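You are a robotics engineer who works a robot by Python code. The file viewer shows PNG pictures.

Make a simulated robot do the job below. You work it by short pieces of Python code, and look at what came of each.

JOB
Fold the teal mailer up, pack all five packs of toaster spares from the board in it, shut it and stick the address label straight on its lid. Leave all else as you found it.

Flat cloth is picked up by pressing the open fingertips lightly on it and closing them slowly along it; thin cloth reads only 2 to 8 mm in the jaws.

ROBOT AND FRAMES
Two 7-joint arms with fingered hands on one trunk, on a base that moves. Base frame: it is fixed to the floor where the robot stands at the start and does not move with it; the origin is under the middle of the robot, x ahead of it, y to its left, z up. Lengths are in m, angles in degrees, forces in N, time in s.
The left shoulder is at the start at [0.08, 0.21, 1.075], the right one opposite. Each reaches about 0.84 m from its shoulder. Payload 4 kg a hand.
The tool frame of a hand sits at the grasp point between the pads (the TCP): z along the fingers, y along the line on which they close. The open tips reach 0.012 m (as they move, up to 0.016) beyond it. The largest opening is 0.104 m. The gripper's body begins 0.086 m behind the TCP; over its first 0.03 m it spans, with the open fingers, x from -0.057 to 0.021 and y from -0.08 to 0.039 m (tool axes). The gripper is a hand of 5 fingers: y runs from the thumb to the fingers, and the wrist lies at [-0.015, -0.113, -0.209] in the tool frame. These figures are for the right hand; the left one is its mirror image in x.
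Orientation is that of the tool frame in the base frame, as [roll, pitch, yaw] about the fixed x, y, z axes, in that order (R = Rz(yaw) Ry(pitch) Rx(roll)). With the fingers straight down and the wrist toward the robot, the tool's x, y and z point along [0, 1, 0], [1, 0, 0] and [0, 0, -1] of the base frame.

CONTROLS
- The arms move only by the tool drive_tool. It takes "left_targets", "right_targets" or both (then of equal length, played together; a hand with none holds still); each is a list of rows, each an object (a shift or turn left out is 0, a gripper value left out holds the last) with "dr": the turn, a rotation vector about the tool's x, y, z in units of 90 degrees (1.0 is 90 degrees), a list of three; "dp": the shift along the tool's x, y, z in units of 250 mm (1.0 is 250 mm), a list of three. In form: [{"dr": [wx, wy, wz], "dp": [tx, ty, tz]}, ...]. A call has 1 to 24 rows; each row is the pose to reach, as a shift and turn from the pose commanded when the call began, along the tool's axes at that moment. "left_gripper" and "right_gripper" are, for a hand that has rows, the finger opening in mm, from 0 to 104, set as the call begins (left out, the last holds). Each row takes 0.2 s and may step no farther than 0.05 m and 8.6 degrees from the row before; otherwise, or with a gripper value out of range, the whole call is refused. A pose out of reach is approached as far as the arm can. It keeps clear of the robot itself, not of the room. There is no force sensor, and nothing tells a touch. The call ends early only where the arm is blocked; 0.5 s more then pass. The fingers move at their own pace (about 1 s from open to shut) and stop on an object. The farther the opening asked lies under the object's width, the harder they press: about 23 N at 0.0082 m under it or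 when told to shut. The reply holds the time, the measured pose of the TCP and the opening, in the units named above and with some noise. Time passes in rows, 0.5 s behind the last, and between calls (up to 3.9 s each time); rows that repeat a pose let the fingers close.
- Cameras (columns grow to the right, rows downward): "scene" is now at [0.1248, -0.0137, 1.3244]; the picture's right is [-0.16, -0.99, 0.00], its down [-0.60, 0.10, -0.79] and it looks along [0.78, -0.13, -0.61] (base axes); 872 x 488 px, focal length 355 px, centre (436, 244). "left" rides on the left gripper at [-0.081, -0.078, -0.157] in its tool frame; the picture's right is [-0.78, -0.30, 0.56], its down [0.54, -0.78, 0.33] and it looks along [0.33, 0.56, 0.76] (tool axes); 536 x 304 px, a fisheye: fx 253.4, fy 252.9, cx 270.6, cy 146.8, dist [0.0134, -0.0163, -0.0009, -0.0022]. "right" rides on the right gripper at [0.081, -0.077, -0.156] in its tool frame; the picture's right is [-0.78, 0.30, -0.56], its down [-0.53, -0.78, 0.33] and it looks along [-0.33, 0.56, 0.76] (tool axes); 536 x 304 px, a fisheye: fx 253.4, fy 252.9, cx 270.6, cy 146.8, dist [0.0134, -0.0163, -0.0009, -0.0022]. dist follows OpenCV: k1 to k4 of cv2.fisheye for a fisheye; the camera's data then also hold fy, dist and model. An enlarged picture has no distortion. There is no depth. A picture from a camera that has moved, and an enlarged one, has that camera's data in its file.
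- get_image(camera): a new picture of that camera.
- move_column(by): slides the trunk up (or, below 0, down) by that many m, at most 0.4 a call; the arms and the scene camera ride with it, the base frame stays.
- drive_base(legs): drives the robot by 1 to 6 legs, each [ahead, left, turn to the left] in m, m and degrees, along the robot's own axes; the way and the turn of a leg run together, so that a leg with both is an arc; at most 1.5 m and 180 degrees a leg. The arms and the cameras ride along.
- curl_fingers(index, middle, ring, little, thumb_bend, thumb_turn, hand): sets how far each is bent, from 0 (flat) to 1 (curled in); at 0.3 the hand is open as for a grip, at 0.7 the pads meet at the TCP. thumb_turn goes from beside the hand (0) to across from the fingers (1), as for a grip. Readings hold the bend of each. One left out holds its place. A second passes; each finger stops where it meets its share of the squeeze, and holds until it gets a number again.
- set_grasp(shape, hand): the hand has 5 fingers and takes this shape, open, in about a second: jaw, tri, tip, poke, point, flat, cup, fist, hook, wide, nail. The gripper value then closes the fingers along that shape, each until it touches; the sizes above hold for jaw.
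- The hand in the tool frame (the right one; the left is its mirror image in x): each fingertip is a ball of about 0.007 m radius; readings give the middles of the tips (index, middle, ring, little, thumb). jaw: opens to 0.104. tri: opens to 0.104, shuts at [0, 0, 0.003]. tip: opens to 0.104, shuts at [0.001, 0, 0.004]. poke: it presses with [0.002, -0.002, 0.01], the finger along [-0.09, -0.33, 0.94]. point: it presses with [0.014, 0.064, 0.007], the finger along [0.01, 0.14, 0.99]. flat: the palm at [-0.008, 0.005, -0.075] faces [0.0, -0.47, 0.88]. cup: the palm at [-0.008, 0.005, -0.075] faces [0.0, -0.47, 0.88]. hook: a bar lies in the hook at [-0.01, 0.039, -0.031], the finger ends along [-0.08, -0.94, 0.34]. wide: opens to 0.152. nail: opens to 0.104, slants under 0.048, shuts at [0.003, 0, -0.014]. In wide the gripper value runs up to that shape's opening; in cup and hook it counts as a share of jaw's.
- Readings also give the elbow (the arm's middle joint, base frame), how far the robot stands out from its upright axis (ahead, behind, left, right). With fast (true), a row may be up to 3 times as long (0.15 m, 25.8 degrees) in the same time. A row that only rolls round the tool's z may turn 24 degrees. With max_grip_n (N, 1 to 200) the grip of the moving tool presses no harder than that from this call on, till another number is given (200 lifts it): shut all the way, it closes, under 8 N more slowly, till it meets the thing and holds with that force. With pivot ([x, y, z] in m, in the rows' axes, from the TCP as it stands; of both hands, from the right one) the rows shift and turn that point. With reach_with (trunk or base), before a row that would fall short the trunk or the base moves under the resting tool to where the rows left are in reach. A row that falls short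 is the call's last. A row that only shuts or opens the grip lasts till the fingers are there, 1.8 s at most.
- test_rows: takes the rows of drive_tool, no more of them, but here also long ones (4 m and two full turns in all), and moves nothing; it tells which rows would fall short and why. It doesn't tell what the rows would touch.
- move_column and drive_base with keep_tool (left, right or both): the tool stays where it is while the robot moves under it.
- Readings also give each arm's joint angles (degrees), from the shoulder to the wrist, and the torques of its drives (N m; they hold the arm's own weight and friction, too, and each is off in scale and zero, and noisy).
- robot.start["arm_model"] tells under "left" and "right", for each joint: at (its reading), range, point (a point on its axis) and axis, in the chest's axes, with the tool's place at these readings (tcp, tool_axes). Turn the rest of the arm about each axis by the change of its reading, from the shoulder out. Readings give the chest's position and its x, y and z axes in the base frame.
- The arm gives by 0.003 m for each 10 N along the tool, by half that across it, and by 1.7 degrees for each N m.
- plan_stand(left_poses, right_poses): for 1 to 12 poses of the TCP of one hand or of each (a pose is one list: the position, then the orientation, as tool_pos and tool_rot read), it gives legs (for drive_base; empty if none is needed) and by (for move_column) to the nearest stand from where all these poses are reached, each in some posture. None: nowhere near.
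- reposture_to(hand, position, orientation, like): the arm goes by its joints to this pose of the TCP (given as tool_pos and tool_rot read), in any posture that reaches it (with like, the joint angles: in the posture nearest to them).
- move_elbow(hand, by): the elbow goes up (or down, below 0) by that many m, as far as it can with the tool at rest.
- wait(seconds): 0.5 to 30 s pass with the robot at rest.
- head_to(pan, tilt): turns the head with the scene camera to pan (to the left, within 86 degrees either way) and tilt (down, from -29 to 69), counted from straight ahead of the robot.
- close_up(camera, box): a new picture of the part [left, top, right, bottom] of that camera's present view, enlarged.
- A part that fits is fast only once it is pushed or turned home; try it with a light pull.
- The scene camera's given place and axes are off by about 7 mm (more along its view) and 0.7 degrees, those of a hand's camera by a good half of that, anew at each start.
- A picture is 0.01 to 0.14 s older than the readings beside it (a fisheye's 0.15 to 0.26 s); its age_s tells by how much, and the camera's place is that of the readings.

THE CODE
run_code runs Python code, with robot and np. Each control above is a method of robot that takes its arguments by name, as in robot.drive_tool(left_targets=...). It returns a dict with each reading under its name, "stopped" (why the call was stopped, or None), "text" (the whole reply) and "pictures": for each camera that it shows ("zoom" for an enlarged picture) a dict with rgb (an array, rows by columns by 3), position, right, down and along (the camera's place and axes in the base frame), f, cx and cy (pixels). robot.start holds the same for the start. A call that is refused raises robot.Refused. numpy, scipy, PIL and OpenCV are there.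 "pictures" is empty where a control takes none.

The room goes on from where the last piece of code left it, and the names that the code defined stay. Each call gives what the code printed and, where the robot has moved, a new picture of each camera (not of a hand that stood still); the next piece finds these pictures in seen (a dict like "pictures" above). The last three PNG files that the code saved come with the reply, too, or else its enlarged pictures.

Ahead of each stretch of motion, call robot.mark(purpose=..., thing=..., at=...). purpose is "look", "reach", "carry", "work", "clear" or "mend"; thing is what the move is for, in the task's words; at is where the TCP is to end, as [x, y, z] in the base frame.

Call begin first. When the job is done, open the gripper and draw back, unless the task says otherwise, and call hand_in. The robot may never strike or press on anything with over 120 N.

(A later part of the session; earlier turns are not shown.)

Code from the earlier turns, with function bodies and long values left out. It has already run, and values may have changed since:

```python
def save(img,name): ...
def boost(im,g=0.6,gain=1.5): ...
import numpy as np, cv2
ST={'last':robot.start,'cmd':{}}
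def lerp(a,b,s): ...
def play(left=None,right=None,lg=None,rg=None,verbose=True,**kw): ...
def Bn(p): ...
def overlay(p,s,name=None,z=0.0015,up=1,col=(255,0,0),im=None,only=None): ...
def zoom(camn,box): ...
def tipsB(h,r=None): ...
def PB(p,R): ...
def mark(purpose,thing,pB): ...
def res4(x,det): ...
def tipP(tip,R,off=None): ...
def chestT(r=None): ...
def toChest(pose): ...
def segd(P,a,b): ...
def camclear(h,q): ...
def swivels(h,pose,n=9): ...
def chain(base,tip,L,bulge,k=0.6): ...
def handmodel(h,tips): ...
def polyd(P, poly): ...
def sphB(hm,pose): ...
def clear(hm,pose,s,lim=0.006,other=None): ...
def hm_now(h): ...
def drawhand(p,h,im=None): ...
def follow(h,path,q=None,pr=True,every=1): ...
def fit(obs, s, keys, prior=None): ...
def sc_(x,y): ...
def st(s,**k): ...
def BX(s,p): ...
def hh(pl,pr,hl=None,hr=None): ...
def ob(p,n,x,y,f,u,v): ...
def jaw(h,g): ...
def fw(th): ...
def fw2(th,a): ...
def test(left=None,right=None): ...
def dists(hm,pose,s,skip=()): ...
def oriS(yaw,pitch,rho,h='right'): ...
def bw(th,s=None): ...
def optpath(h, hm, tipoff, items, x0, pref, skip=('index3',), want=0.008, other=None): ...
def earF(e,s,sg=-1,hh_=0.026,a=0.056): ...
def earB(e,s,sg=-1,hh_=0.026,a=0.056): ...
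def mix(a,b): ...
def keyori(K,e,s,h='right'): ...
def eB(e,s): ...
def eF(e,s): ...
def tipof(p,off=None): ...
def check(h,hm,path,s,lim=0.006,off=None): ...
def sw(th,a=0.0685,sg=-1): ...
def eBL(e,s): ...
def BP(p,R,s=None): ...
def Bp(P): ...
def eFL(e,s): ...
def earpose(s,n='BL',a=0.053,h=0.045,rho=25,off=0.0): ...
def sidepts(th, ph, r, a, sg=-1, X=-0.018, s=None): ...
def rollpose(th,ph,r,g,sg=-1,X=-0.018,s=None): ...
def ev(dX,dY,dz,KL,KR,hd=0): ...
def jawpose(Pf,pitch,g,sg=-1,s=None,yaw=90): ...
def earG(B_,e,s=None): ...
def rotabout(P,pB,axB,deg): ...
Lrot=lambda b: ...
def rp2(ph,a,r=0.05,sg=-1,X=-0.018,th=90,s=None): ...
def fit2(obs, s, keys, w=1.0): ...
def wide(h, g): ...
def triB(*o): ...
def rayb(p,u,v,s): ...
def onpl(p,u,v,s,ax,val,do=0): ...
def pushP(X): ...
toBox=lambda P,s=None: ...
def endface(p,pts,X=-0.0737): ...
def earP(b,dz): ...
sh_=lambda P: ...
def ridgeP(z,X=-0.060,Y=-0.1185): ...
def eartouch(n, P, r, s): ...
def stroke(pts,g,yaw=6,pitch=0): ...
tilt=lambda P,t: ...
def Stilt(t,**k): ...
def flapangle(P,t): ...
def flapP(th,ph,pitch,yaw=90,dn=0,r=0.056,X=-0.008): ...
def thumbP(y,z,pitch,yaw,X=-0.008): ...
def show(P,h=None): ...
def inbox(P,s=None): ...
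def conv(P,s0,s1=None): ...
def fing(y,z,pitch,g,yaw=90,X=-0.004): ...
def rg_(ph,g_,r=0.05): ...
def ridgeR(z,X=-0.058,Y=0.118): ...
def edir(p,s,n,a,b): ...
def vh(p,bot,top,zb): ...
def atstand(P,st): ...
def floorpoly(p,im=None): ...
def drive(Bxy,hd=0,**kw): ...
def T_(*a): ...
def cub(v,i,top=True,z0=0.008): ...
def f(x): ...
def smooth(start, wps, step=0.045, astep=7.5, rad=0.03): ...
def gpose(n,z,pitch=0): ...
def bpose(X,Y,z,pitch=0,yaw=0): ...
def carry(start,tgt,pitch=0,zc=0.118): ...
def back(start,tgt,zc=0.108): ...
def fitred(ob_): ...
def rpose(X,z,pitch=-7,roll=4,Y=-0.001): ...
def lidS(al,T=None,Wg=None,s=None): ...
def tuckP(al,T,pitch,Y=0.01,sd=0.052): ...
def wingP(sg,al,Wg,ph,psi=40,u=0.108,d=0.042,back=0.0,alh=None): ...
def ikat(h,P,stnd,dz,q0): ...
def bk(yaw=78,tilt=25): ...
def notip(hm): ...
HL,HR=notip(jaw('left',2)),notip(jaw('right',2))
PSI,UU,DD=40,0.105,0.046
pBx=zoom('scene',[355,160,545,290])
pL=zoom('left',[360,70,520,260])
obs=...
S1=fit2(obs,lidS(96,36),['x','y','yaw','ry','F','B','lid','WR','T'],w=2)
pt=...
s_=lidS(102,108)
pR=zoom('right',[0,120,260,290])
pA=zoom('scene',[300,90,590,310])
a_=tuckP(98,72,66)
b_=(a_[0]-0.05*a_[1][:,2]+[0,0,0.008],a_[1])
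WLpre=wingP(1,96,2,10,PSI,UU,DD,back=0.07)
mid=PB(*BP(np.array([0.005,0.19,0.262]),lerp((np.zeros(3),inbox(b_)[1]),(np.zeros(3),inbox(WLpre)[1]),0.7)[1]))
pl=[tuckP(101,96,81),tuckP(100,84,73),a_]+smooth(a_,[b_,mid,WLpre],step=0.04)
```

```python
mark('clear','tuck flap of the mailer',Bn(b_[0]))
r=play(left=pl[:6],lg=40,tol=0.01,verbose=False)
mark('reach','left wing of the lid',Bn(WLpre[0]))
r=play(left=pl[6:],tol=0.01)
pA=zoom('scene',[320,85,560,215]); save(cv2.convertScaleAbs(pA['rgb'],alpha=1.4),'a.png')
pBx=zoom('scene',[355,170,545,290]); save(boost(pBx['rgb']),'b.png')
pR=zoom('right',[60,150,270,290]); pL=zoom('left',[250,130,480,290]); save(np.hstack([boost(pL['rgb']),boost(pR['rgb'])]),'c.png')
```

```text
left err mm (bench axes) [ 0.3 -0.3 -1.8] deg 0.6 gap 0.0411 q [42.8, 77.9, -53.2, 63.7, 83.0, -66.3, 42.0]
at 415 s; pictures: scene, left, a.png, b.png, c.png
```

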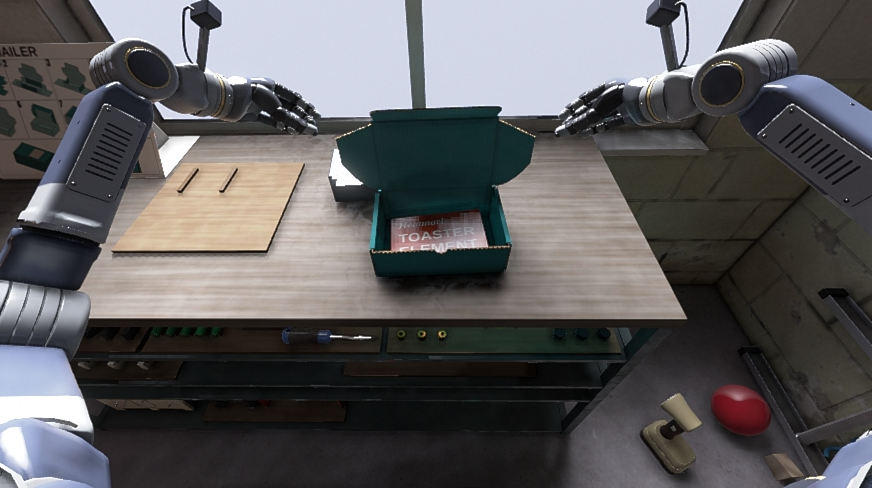

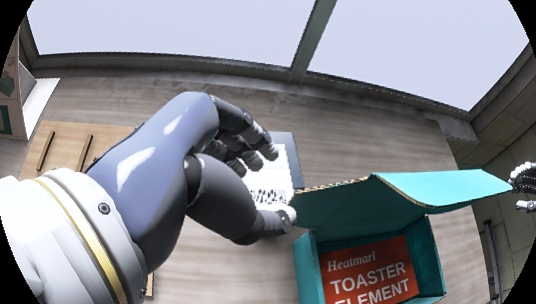

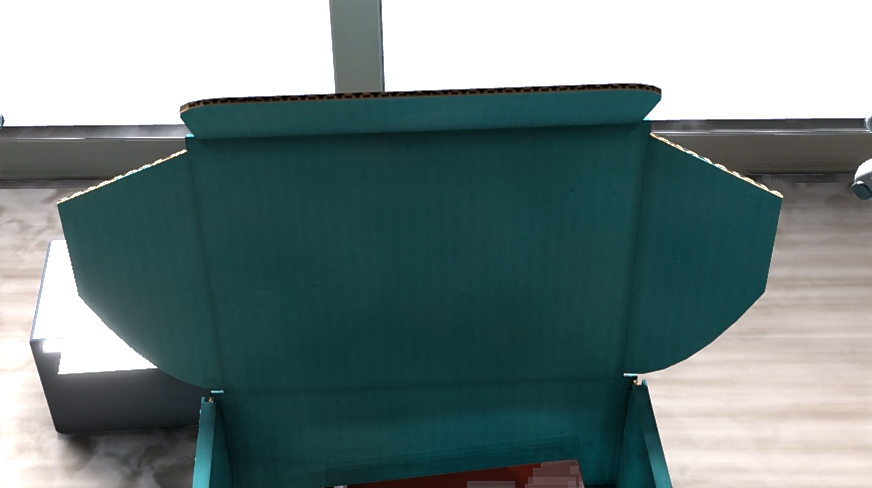

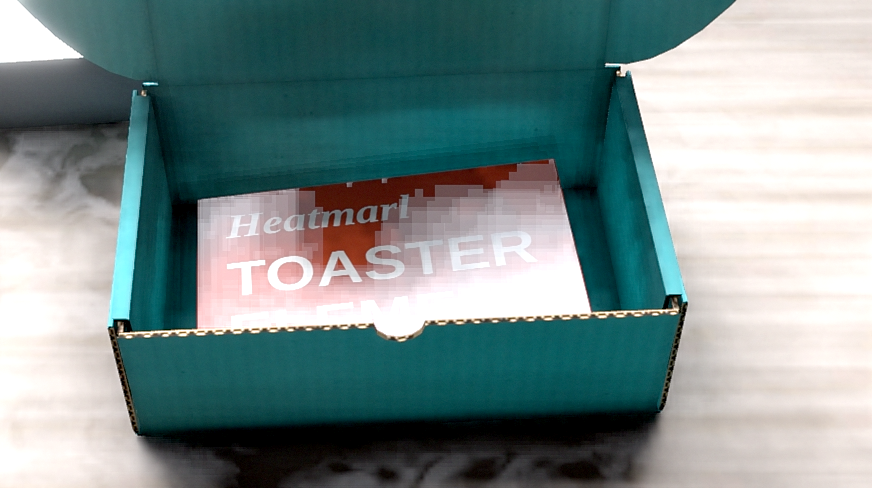

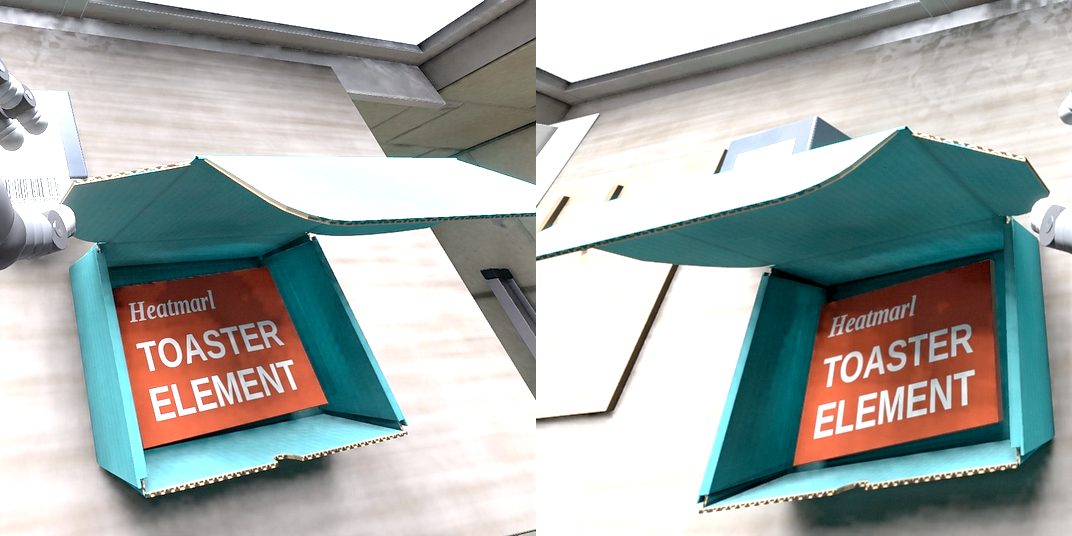

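```python
obs=[ob(pBx,'R',-0.0785,-0.204,-1,688,302),ob(pBx,'R',-0.0785,-0.1245,-1,665,408),ob(pBx,'F',-0.1555,-0.1215,0,678,311),ob(pBx,'R',0.0785,-0.204,-1,631,72),ob(pBx,'B',0.158,-0.1215,0,623,65),
ob(pBx,'L',-0.0785,0.204,-1,108,328),ob(pBx,'L',-0.0785,0.1245,-1,134,432),ob(pBx,'F',-0.1555,0.1215,0,119,336),ob(pBx,'L',0.0785,0.204,-1,133,91),ob(pBx,'B',0.158,0.1215,0,143,84),
ob(pA,'lid',0.308,0.113,1,186,139),ob(pA,'lid',0.308,-0.113,1,650,123),ob(pA,'WL',0.277,0.183,1,58,204),ob(pA,'WL',0.222,0.183,1,78,293),ob(pA,'WR',0.277,-0.183,1,782,197),ob(pA,'WR',0.222,-0.183,1,765,292),ob(pA,'T',0.381,0.09,0,215,100),ob(pA,'T',0.381,-0.09,0,628,86),
ob(pL,'F',-0.1555,0.1215,0,146,496),ob(pL,'F',-0.1555,-0.1215,0,408,433),ob(pL,'lid',0.308,0.113,0,196,158),ob(pL,'WL',0.277,0.183,0,73,183),ob(pL,'T',0.381,0.09,0,330,222),
ob(pR,'F',-0.1555,0.1215,0,699-536,511),ob(pR,'F',-0.1555,-0.1215,0,1017-536,466),ob(pR,'lid',0.308,-0.113,0,908-536,129),ob(pR,'WR',0.277,-0.183,0,1028-536,160)]
S1=fit2(obs,lidS(96,57),['x','y','yaw','F','B','lid','WL','WR','T'],w=2); al0=180-S1['B']-S1['lid']; print(al0); S=S1
for nm,a in [('FR',[(pBx,553,159),(pL,267,266),(pR,990-536,260)]),('FL',[(pBx,197,200),(pL,114,289),(pR,827-536,302)]),('NR',[(pL,326,403),(pR,999-536,421)]),('NL',[(pL,144,447),(pR,793-536,464)])]:
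    P=triB(*a); print(nm,np.round(toBox(P[0]),4),P[1])
```

```text
{'x': 0.0326, 'y': 0.1653, 'yaw': 2.9742, 'F': 87.3225, 'B': 86.4982, 'lid': -3.1495, 'WL': -0.4732, 'WR': 19.041, 'T': 57.1822} res mm [ 0.2 -0.4 -0.2  2.   0.4  0.3  0.2 -0.8 -1.  -0.1 -0.1 -1.   0.1  1.5 -0.2 -0.3  0.3 -0.4  0.2 -0.1  0.9 -1.1 -1.  -1.5 -0.2 -1.3  0.6  3.1 -0.1 -1.1 -0.2
  1.2 -0.1  0.5 -0.1  0.1 -1.4  0.1 -6.3  0.9  1.2 -0.9  1.5 -1.3  5.1  1.4  1.4  0.7  0.3  1.4 -0.3 -2.  -1.7 -0.8] off [ 0.5 -1.5  0.3  0.4 -0.5 -0.5  1.   1.7]
96.65132211448436
FR [ 0.0599 -0.0875  0.0405] [1.1, 1.6, 1.5]
FL [0.0526 0.0931 0.0287] [4.1, 2.6, 2.1]
NR [-0.0592 -0.0941  0.0405] [0.0, 0.0]
NL [-0.0666  0.0911  0.0295] [0.5, 0.5]
at 415 s; pictures: none, as the robot has not moved
```

```python
def WP(sg,al,Wg,ph,**k): return wingP(sg,al,Wg,ph,PSI,UU,DD,**k)
GL,GR=WP(1,al0,-0.5,7),WP(-1,al0,19,24)
pl=smooth(ST['cmd']['left'],[GL],step=0.028); pr=smooth(ST['cmd']['right'],[GR],step=0.028)
check('left',jaw('left',40),pl,S,0.008,off=False); check('right',jaw('right',40),pr,S,0.008,off=False)
fl=[];fr=[]
for WLa,WRa,pL_a,pR_a,al in [(8,22,15,29,96.6),(16,26,22.5,34,96.5),(25,31,30,38,96.4),(35,38,37.5,42,96.2),(45,46,44.5,47,96),(55,55,51,51,96),(65,65,56,56,96),(75,75,60,60,96),(86,86,62,62,95.5),(96,96,63,63,95)]:
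    fl.append(WP(1,al,WLa,pL_a)); fr.append(WP(-1,al,WRa,pR_a))
cl=[WP(1,al,96,63,alh=ah) for al,ah in [(88,90),(81,85),(74,80),(67,75),(60,70),(54,65),(48,61)]]; cr=[WP(-1,al,96,63,alh=ah) for al,ah in [(88,90),(81,85),(74,80),(67,75),(60,70),(54,65),(48,61)]]
test(left=[GL]+fl+cl,right=[GR]+fr+cr)
mark('reach','wings of the lid',Bn(GL[0]))
r=play(left=pl,right=pr,tol=0.008)
pR=zoom('right',[180,120,330,270]); pL=zoom('left',[206,110,356,260]); save(np.hstack([boost(pL['rgb']),boost(pR['rgb'])]),'c.png')
```

```text
every row is in reach
left fingertips at the last pose, as now bent (base frame): [[0.573, 0.266, 0.898], [0.568, 0.269, 0.882], [0.56, 0.273, 0.868], [0.543, 0.275, 0.858], [0.578, 0.214, 0.88]]
right fingertips at the last pose, as now bent (base frame): [[0.708, 0.044, 0.899], [0.709, 0.039, 0.883], [0.707, 0.031, 0.868], [0.703, 0.015, 0.857], [0.663, 0.072, 0.882]]
left err mm (bench axes) [-0.   2.5 -0.5] deg 1.0 gap 0.0411 q [38.2, 73.8, -57.0, 63.8, 80.5, -60.5, 42.6]
right err mm (bench axes) [-0.1 -1.3  0.6] deg 0.2 gap 0.0388 q [46.0, 89.9, -84.7, 75.8, 83.3, -42.1, 73.0]
at 417 s; pictures: scene, right, left, c.png
```

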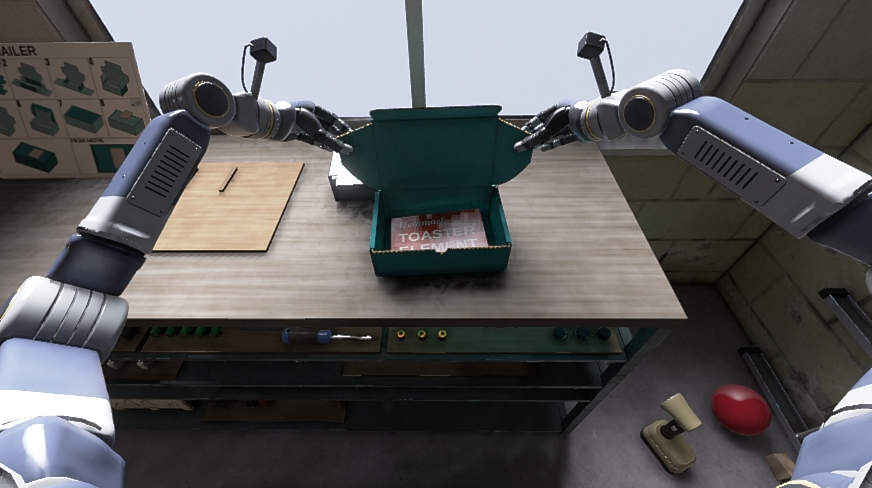

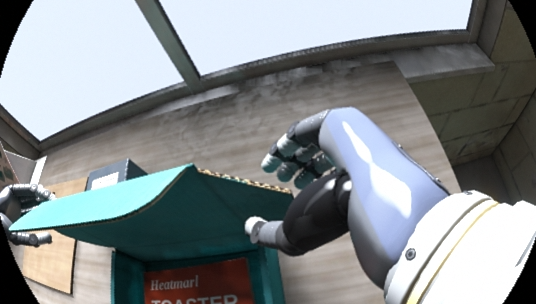

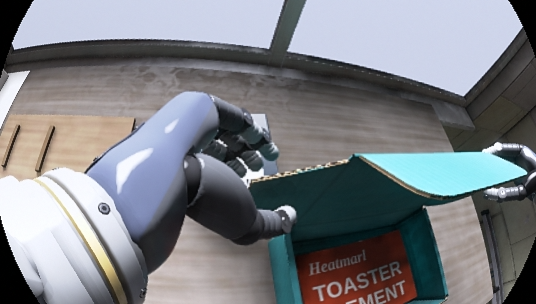

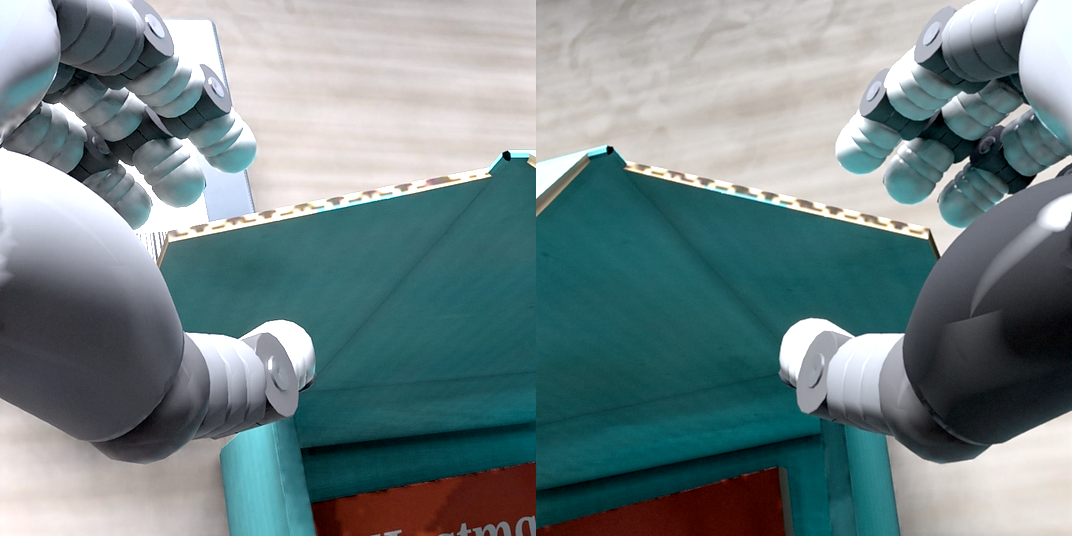

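```python
r=play(left=[GL],right=[GR],lg=0,rg=0,max_grip_n=15,tol=0.008)
mark('work','wings of the lid, folded in',Bn(fl[-1][0]))
r=play(left=fl[:6],right=fr[:6],tol=0.009)
s_=lidS(96,57,55)
pA=zoom('scene',[320,85,560,285]); save(overlay(pA,s_,im=cv2.convertScaleAbs(pA['rgb'],alpha=1.4),only=['WL','WR','F']),'a.png')
pR=zoom('right',[130,100,330,300]); pL=zoom('left',[206,100,406,300]); save(np.hstack([overlay(pL,s_,im=boost(pL['rgb']),only=['WL','lid']),overlay(pR,s_,im=boost(pR['rgb']),only=['WR','lid'])]),'c.png')
```

```text
left err mm (bench axes) [ 2.   1.2 -0.7] deg 0.9 gap 0.0 q [38.1, 73.8, -57.0, 63.8, 80.4, -60.5, 42.7]
right err mm (bench axes) [-0.  -1.1  0.6] deg 0.3 gap 0.0014 q [46.0, 89.8, -84.7, 75.8, 83.3, -42.1, 73.0]
left err mm (bench axes) [ 1.   3.3 -0.2] deg 1.0 gap 0.0 q [34.5, 75.5, -70.2, 94.4, 29.4, -82.9, 119.9]
right err mm (bench axes) [-0.1 -3.9  0.2] deg 0.4 gap 0.0001 q [40.2, 97.4, -91.6, 92.7, 48.1, -62.3, 132.5]
at 421 s; pictures: scene, right, left, a.png, c.png
```

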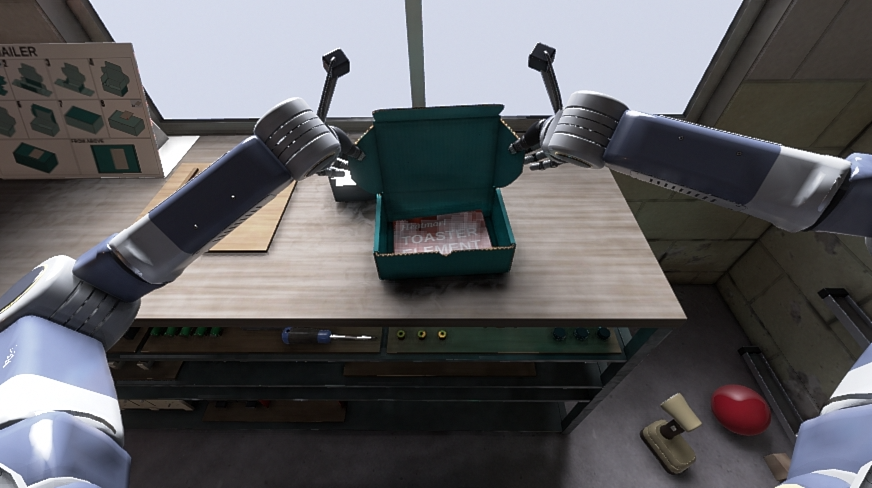

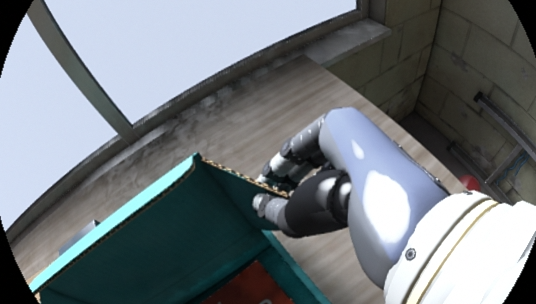

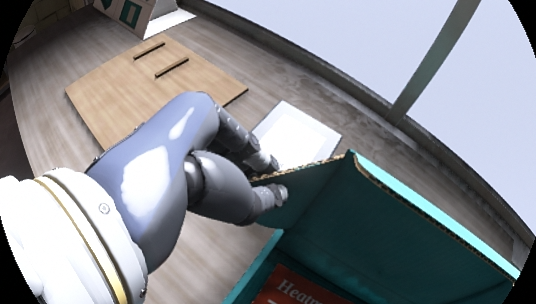

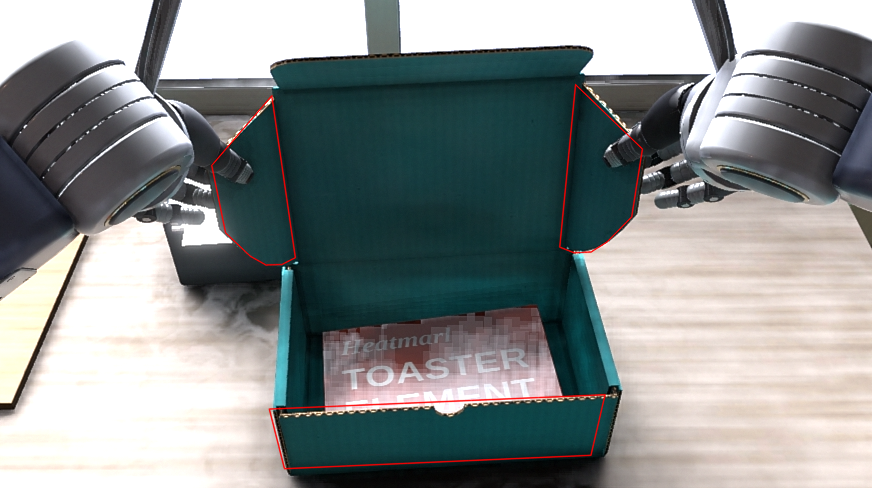

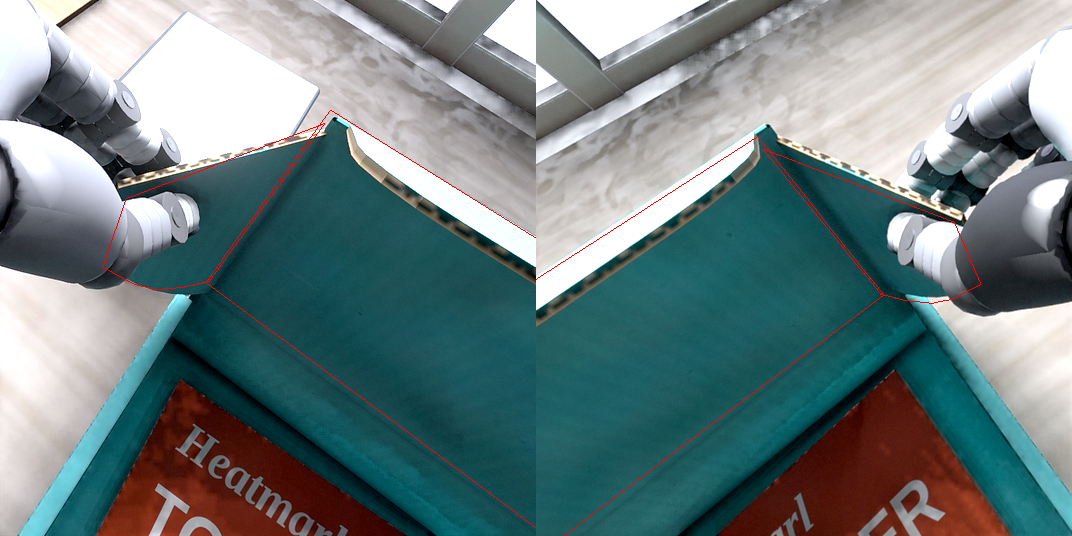

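```python
r=play(left=fl[6:],right=fr[6:],tol=0.012)
s_=lidS(95,57,96)
pA=zoom('scene',[330,85,550,285]); save(cv2.convertScaleAbs(pA['rgb'],alpha=1.4),'a.png')
pR=zoom('right',[130,100,330,300]); pL=zoom('left',[206,100,406,300]); save(np.hstack([boost(pL['rgb']),boost(pR['rgb'])]),'c.png')
print([np.round(toBox(t),4) for t in tipsB('left')]);print([np.round(toBox(t),4) for t in tipsB('right')])
```

```text
left err mm (bench axes) [1.4 5.7 0.6] deg 1.5 gap 0.0 q [22.8, 76.5, -71.9, 91.7, 20.9, -97.7, 134.4]
right err mm (bench axes) [ 0.7 -7.7  1.8] deg 1.1 gap 0.0001 q [28.9, 98.3, -93.5, 92.5, 43.1, -80.3, 148.7]
[array([0.055 , 0.1161, 0.1916]), array([0.042 , 0.1177, 0.1808]), array([0.029 , 0.1246, 0.1732]), array([0.0126, 0.1311, 0.1706]), array([0.0446, 0.1039, 0.1913])]
[array([ 0.0547, -0.1208,  0.1944]), array([ 0.0419, -0.1224,  0.182 ]), array([ 0.0269, -0.1266,  0.1745]), array([ 0.0102, -0.1339,  0.1706]), array([ 0.0441, -0.1077,  0.1922])]
at 422 s; pictures: scene, right, left, a.png, c.png
```

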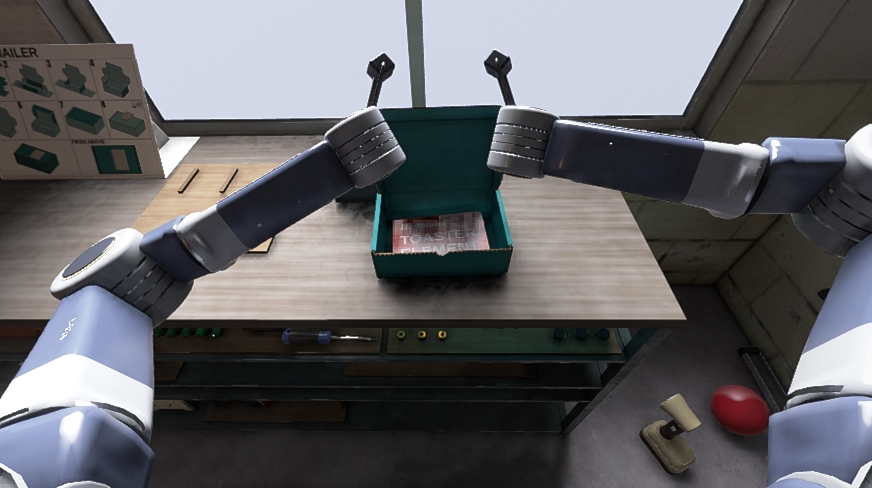

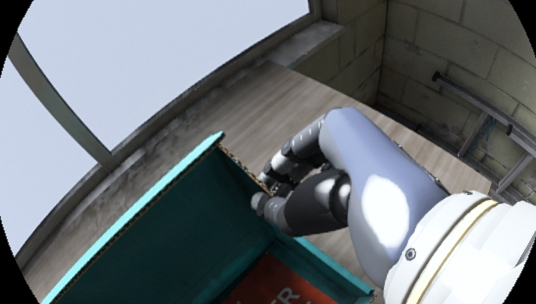

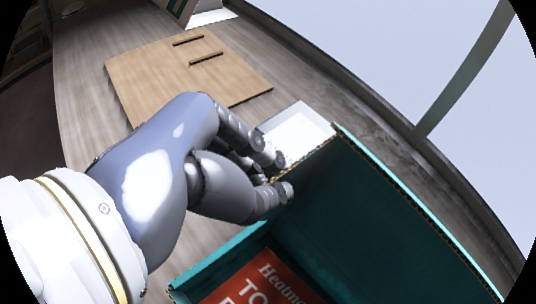

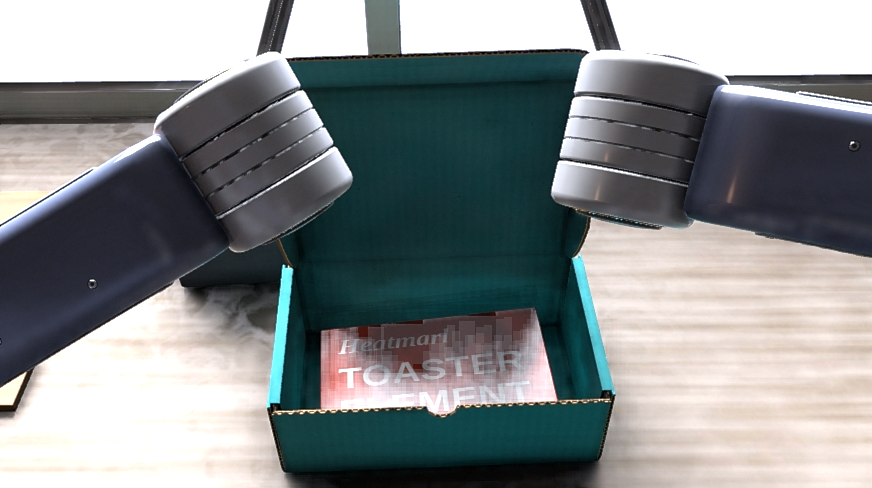

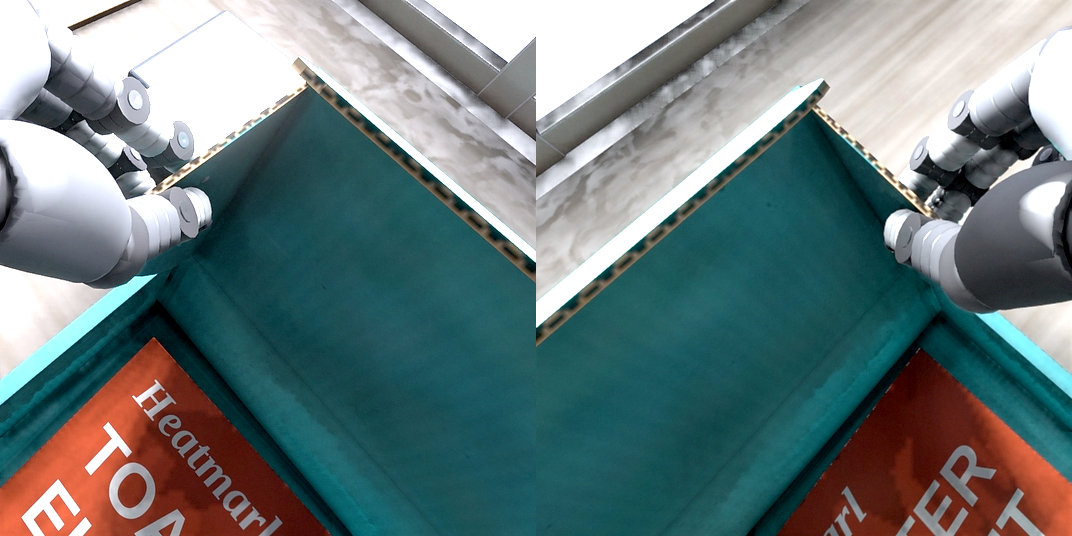

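```python
pW1=zoom('scene',[365,170,405,200]); pW2=zoom('scene',[478,165,518,195]); save(np.vstack([boost(pW1['rgb']),boost(pW2['rgb'])]),'b.png')
obs=[ob(pA,'R',-0.0785,-0.204,-1,615,393),ob(pA,'R',-0.0785,-0.1245,-1,603,458),ob(pA,'F',-0.1555,-0.1215,0,609,401),ob(pA,'R',0.0785,-0.204,-1,582,257),
ob(pA,'L',-0.0785,0.204,-1,267,407),ob(pA,'L',-0.0785,0.1245,-1,282,470),ob(pA,'F',-0.1555,0.1215,0,274,411),ob(pA,'L',0.0785,0.204,-1,283,266),
ob(pL,'lid',0.308,0.113,0,299,62),ob(pL,'WL',0.277,0.183,0,156,189),ob(pR,'lid',0.308,-0.113,0,824-536,84),ob(pR,'WR',0.277,-0.183,0,931-536,216)]
S1=fit2(obs,s_,['x','y','yaw','F','lid','WL','WR'],w=2); print(180-S1['B']-S1['lid'])
save(np.hstack([overlay(pL,S1,im=boost(pL['rgb']),only=['WL','lid','L1'],z=0),overlay(pR,S1,im=boost(pR['rgb']),only=['WR','lid','R1'],z=0)]),'c.png')
save(np.vstack([overlay(pW1,S1,im=boost(pW1['rgb']),only=['WL','L1'],z=0),overlay(pW2,S1,im=boost(pW2['rgb']),only=['WR','R1'],z=0)]),'b.png')
```

```text
{'x': 0.0291, 'y': 0.1602, 'yaw': 2.4107, 'F': 87.7552, 'lid': -7.2014, 'WL': 90.0461, 'WR': 97.7619} res mm [ 0.6  0.9 -1.5  2.   0.6 -0.7  0.6 -2.  -0.1 -0.4  0.2  1.5 -0.5  0.5  0.5 -1.2  3.4 -0.1 -1.7  1.5 -5.6 -2.7  2.6  3.1] off [-1.2 -1.9 -4.8 -3.9  8.4 -1. ]
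100.70320681702617
at 422 s; pictures: c.png, b.png
```

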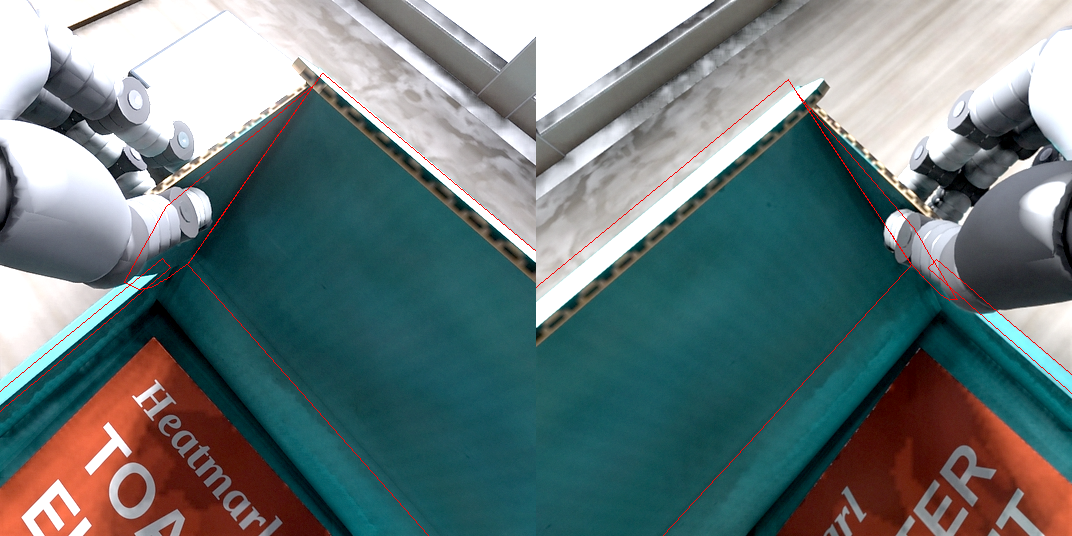

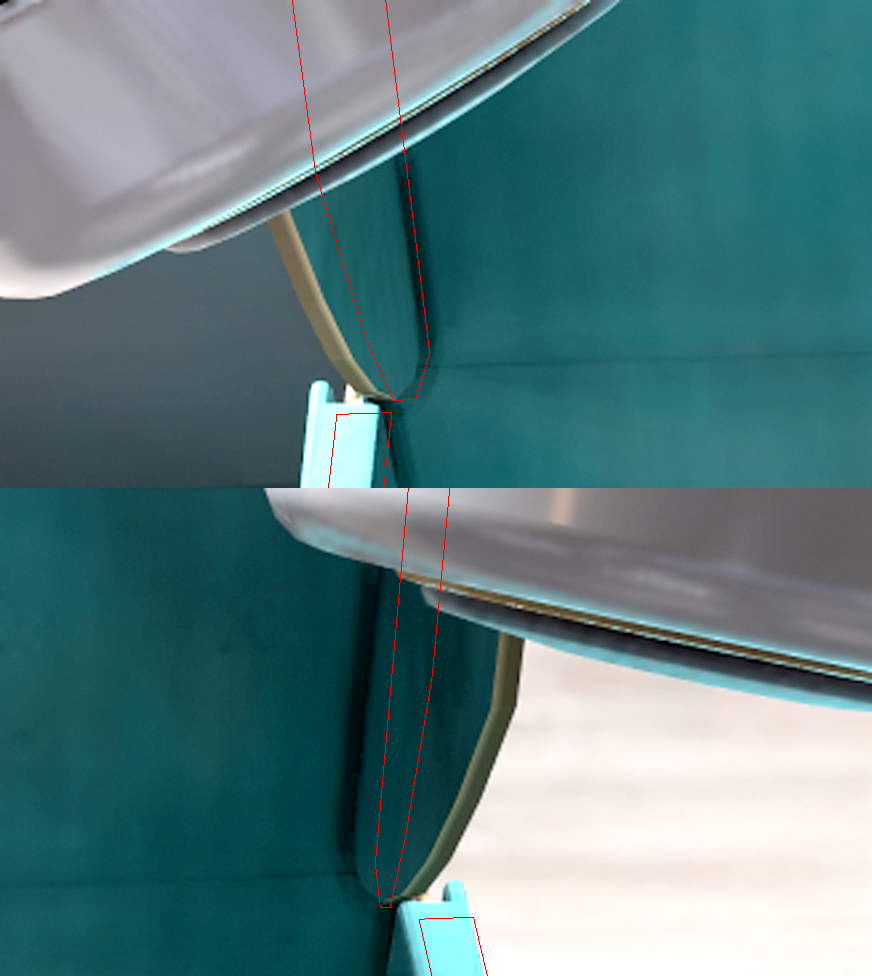

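```python
obs=[ob(pA,'R',-0.0785,-0.204,-1,615,393),ob(pA,'R',-0.0785,-0.1245,-1,603,458),ob(pA,'F',-0.1555,-0.1215,0,609,401),ob(pA,'R',0.0785,-0.204,-1,582,257),
ob(pA,'L',-0.0785,0.204,-1,267,407),ob(pA,'L',-0.0785,0.1245,-1,282,470),ob(pA,'F',-0.1555,0.1215,0,274,411),ob(pA,'L',0.0785,0.204,-1,283,266),
ob(pA,'T',0.381,-0.09,0,560,51),
ob(pW1,'L',0.0785,0.204,0,320,383),ob(pW2,'R',0.0785,-0.204,0,455,882-488),ob(pW2,'WR',0.222,-0.183,0,505,707-488)]
S1=fit2(obs,dict(s_,WR=88),['x','y','yaw','F','lid','WR'],w=3); print(180-S1['B']-S1['lid'])
ims=[]
for p,n,rn in ((pW1,'WL','L1'),(pW2,'WR','R1')):
    im=boost(p['rgb'])
    for a,c in ((80,(255,0,0)),(90,(255,255,0))): im=overlay(p,dict(S1,**{n:a}),im=im,only=[n,rn],z=0,col=c)
    ims.append(im)
save(np.vstack(ims),'b.png')
```

```text
{'x': 0.0322, 'y': 0.162, 'yaw': 2.705, 'F': 87.4726, 'lid': -4.6072, 'WR': 89.7493} res mm [-0.3  0.3 -2.4  1.2 -0.2 -1.1 -1.  -2.3 -0.2 -0.1  0.1  1.7 -0.6  1.1 -0.3 -0.6  5.2 -0.3  0.2 -0.1 -0.4  0.3 -0.  -0.9] off [-0.2  0.2 -0.3  0.1  0.5  0.8]
98.10907235477535
at 422 s; pictures: b.png
```

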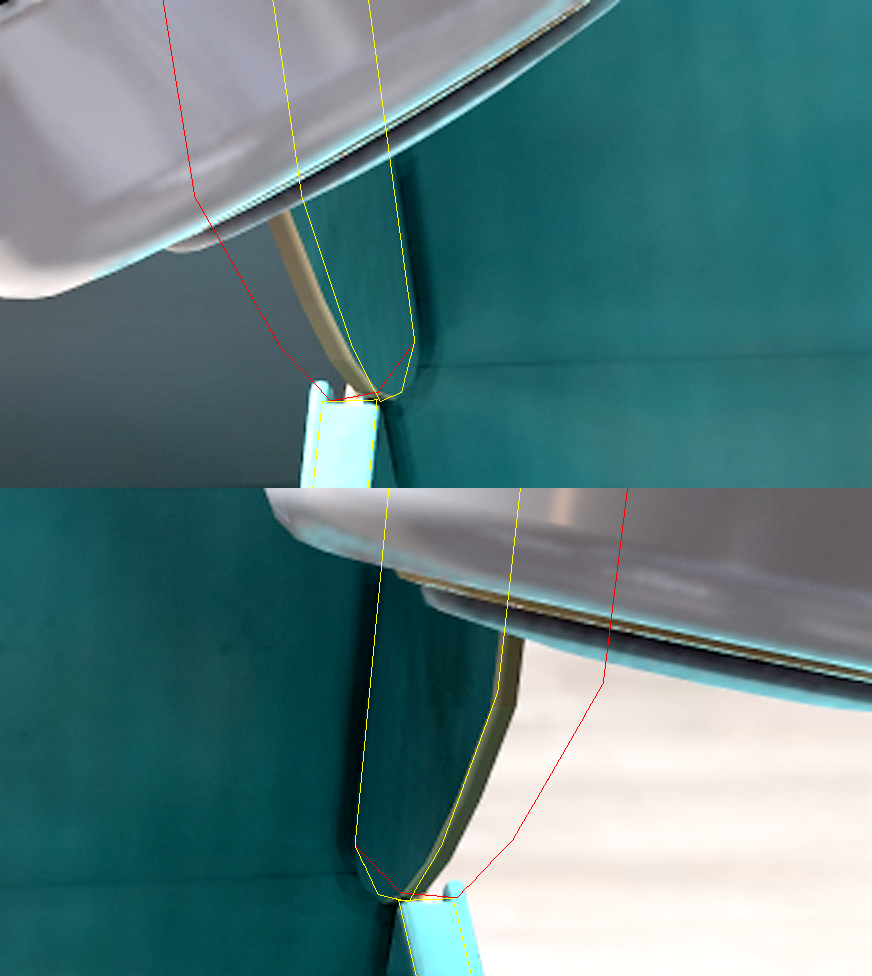

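```python
seq=[(95,104,66,95),(88,104,66,90.5),(81,104,66,86),(74,104,66,81.5),(67,104,66,77),(60,103,66,72.5),(54,101,65,68),(48,99,64,64)]
cl=[WP(1,al,Wg,ph,alh=ah) for al,Wg,ph,ah in seq]; cr=[WP(-1,al,Wg,ph,alh=ah) for al,Wg,ph,ah in seq]
follow('right',cr,every=2); follow('left',cl,every=2); test(left=cl,right=cr)
mark('work','lid of the mailer, lowered with the wings inside',Bn(cl[-1][0]))
r=play(left=cl[:3],right=cr[:3],tol=0.014)
pW1=zoom('scene',[360,172,410,217]); pW2=zoom('scene',[473,167,523,212]); save(np.vstack([boost(pW1['rgb']),boost(pW2['rgb'])]),'b.png')
pR=zoom('right',[130,100,330,300]); pL=zoom('left',[206,100,406,300]); save(np.hstack([boost(pL['rgb']),boost(pR['rgb'])]),'c.png')
print([np.round(toBox(t),4) for t in tipsB('left')]);print([np.round(toBox(t),4) for t in tipsB('right')])
```

```text
0 [ 25.  89. -85.  90.  35. -89. 144.] e0 cam0.116 elbow [-0.21 -0.19  0.3 ]
2 [ 26.  70. -78. 100.   9. -94. 140.] e0 cam0.116 elbow [-0.23 -0.19  0.2 ]
4 [ 28.  51. -75. 106. -16. -90. 135.] e0 cam0.116 elbow [-0.28 -0.17  0.12]
6 [ 34.  32. -78. 107. -39. -75. 135.] e0 cam0.116 elbow [-0.36 -0.15  0.05]
7 [ 39.  23. -78. 107. -49. -65. 136.] e0 cam0.116 elbow [-0.4  -0.14  0.03]
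0 [ 20.  78. -73.  89.  22. -99. 137.] e0 cam0.116 elbow [-0.22  0.49  0.24]
2 [  22.   65.  -72.   99.    2. -100.  138.] e0 cam0.116 elbow [-0.24  0.49  0.18]
4 [ 21.  45. -68. 105. -24. -94. 132.] e0 cam0.116 elbow [-0.3   0.46  0.09]
6 [ 25.  27. -68. 106. -46. -78. 133.] e0 cam0.116 elbow [-0.38  0.44  0.04]
7 [ 27.  18. -67. 106. -56. -68. 135.] e0 cam0.116 elbow [-0.42  0.42  0.02]
every row is in reach
left fingertips at the last pose, as now bent (base frame): [[0.578, 0.246, 0.893], [0.572, 0.244, 0.877], [0.563, 0.245, 0.863], [0.548, 0.244, 0.852], [0.577, 0.23, 0.887]]
right fingertips at the last pose, as now bent (base frame): [[0.693, 0.056, 0.895], [0.689, 0.053, 0.878], [0.684, 0.045, 0.864], [0.677, 0.032, 0.852], [0.679, 0.063, 0.889]]
left err mm (bench axes) [ 2.3  7.8 -0.4] deg 1.9 gap 0.0 q [23.4, 73.2, -79.4, 99.1, 10.1, -101.3, 145.8]
right err mm (bench axes) [-0.  -9.2  4.3] deg 2.0 gap 0.0012 q [27.9, 93.9, -96.9, 100.7, 29.0, -88.4, 162.0]
[array([0.036 , 0.1105, 0.1859]), array([0.0206, 0.1144, 0.1686]), array([0.0079, 0.1193, 0.1577]), array([-0.0083,  0.1248,  0.1526]), array([0.0243, 0.0997, 0.1807])]
[array([ 0.0285, -0.117 ,  0.1865]), array([ 0.019 , -0.1178,  0.1719]), array([ 0.0044, -0.1186,  0.1613]), array([-0.0121, -0.1267,  0.1556]), array([ 0.0196, -0.1032,  0.1837])]
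at 424 s; pictures: scene, right, left, b.png, c.png
```

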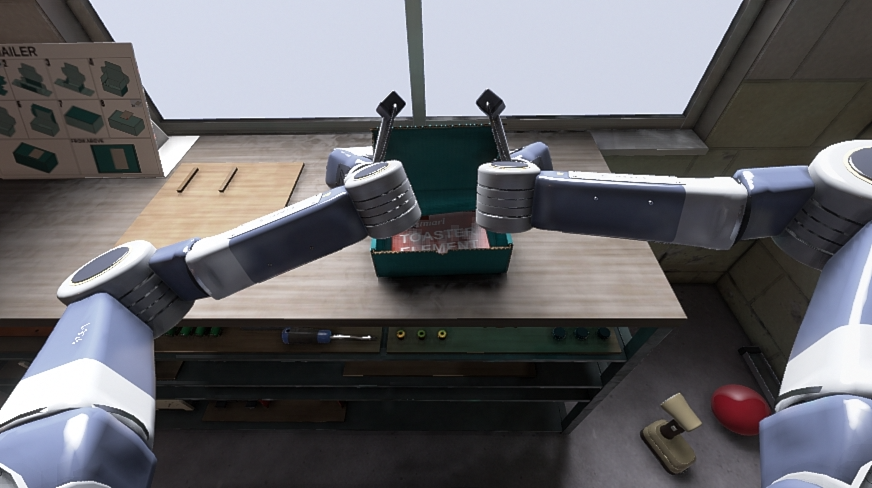

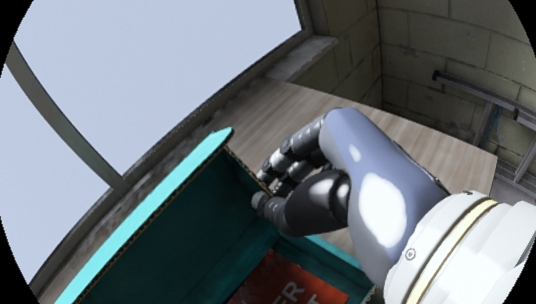

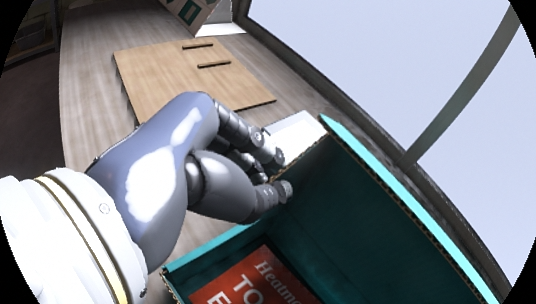

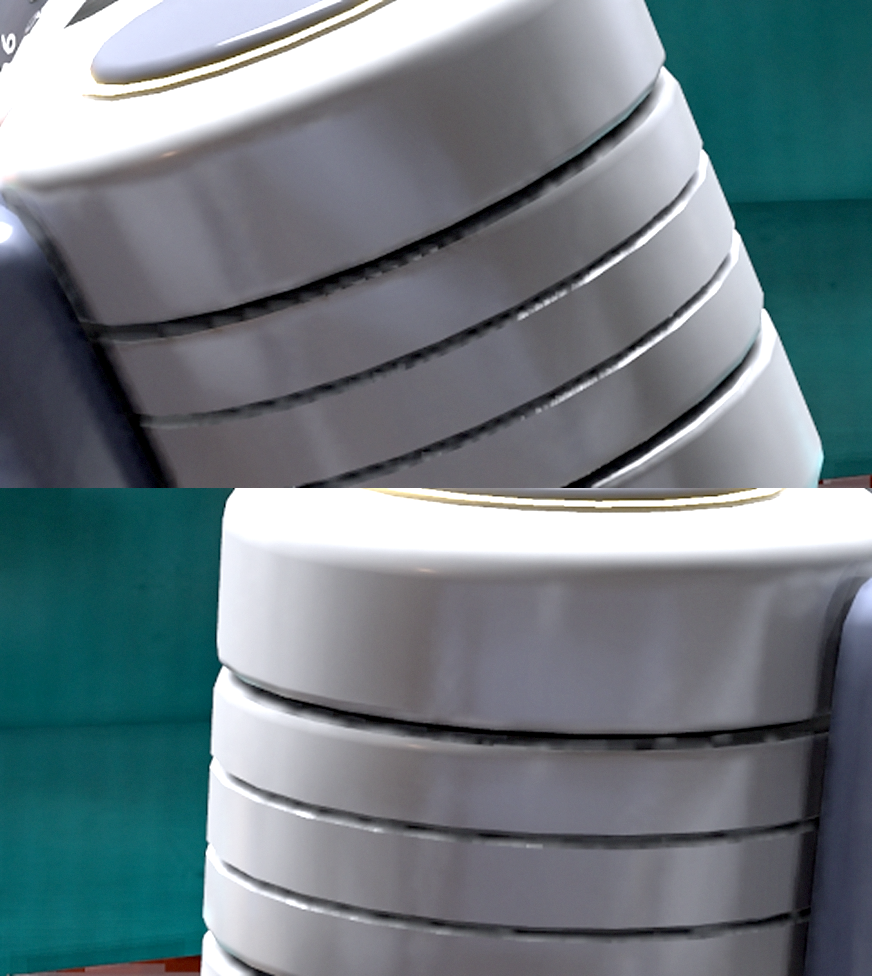

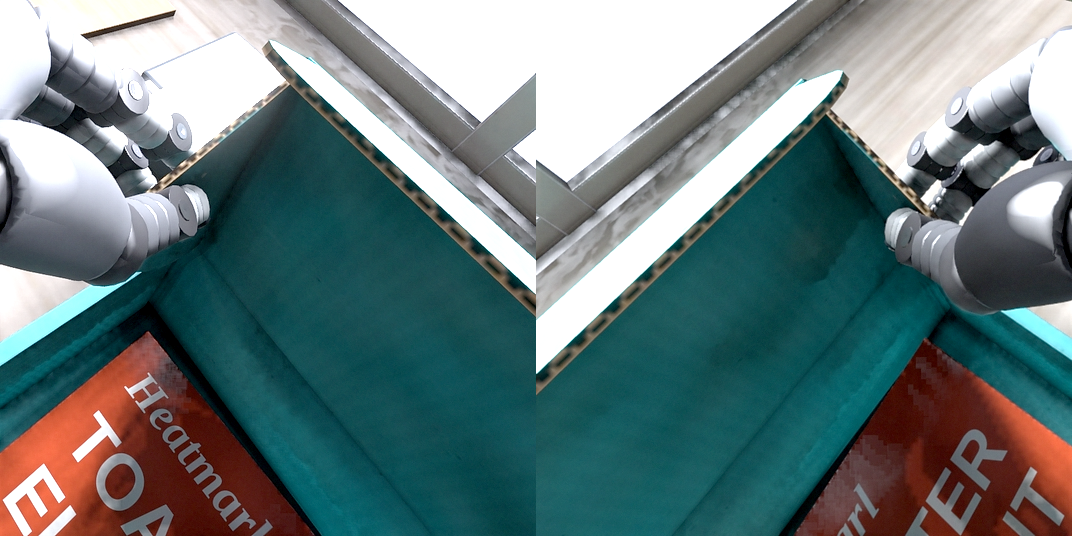

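```python
test(left=cl[3:],right=cr[3:])
r=play(left=cl[3:5],right=cr[3:5],tol=0.014)
pR=zoom('right',[230,190,350,304]); pL=zoom('left',[186,180,306,300]); save(np.hstack([boost(pL['rgb']),boost(pR['rgb'])]),'c.png')
print([np.round(toBox(t),4) for t in tipsB('left')]);print([np.round(toBox(t),4) for t in tipsB('right')])
```

```text
every row is in reach
left fingertips at the last pose, as now bent (base frame): [[0.579, 0.247, 0.892], [0.572, 0.246, 0.877], [0.563, 0.245, 0.863], [0.548, 0.245, 0.852], [0.576, 0.231, 0.887]]
right fingertips at the last pose, as now bent (base frame): [[0.694, 0.057, 0.896], [0.689, 0.053, 0.877], [0.683, 0.046, 0.864], [0.677, 0.032, 0.852], [0.679, 0.062, 0.889]]
left err mm (bench axes) [0.2 3.7 4. ] deg 1.9 gap 0.0 q [25.8, 66.9, -88.4, 104.7, -5.1, -101.2, 153.7]
right err mm (bench axes) [-1.4 -8.5  4.3] deg 1.6 gap 0.0006 q [29.8, 82.3, -100.4, 106.5, 8.2, -93.3, 167.2]
[array([0.0051, 0.1109, 0.1641]), array([-0.0016,  0.1114,  0.1544]), array([-0.0127,  0.1156,  0.1421]), array([-0.0279,  0.1213,  0.1345]), array([-0.003 ,  0.0984,  0.1638])]
[array([ 0.0062, -0.1161,  0.1697]), array([-0.0042, -0.1164,  0.1527]), array([-0.0152, -0.1179,  0.1413]), array([-0.0305, -0.1262,  0.1331]), array([-0.0044, -0.1023,  0.1642])]
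at 425 s; pictures: scene, right, left, c.png
```

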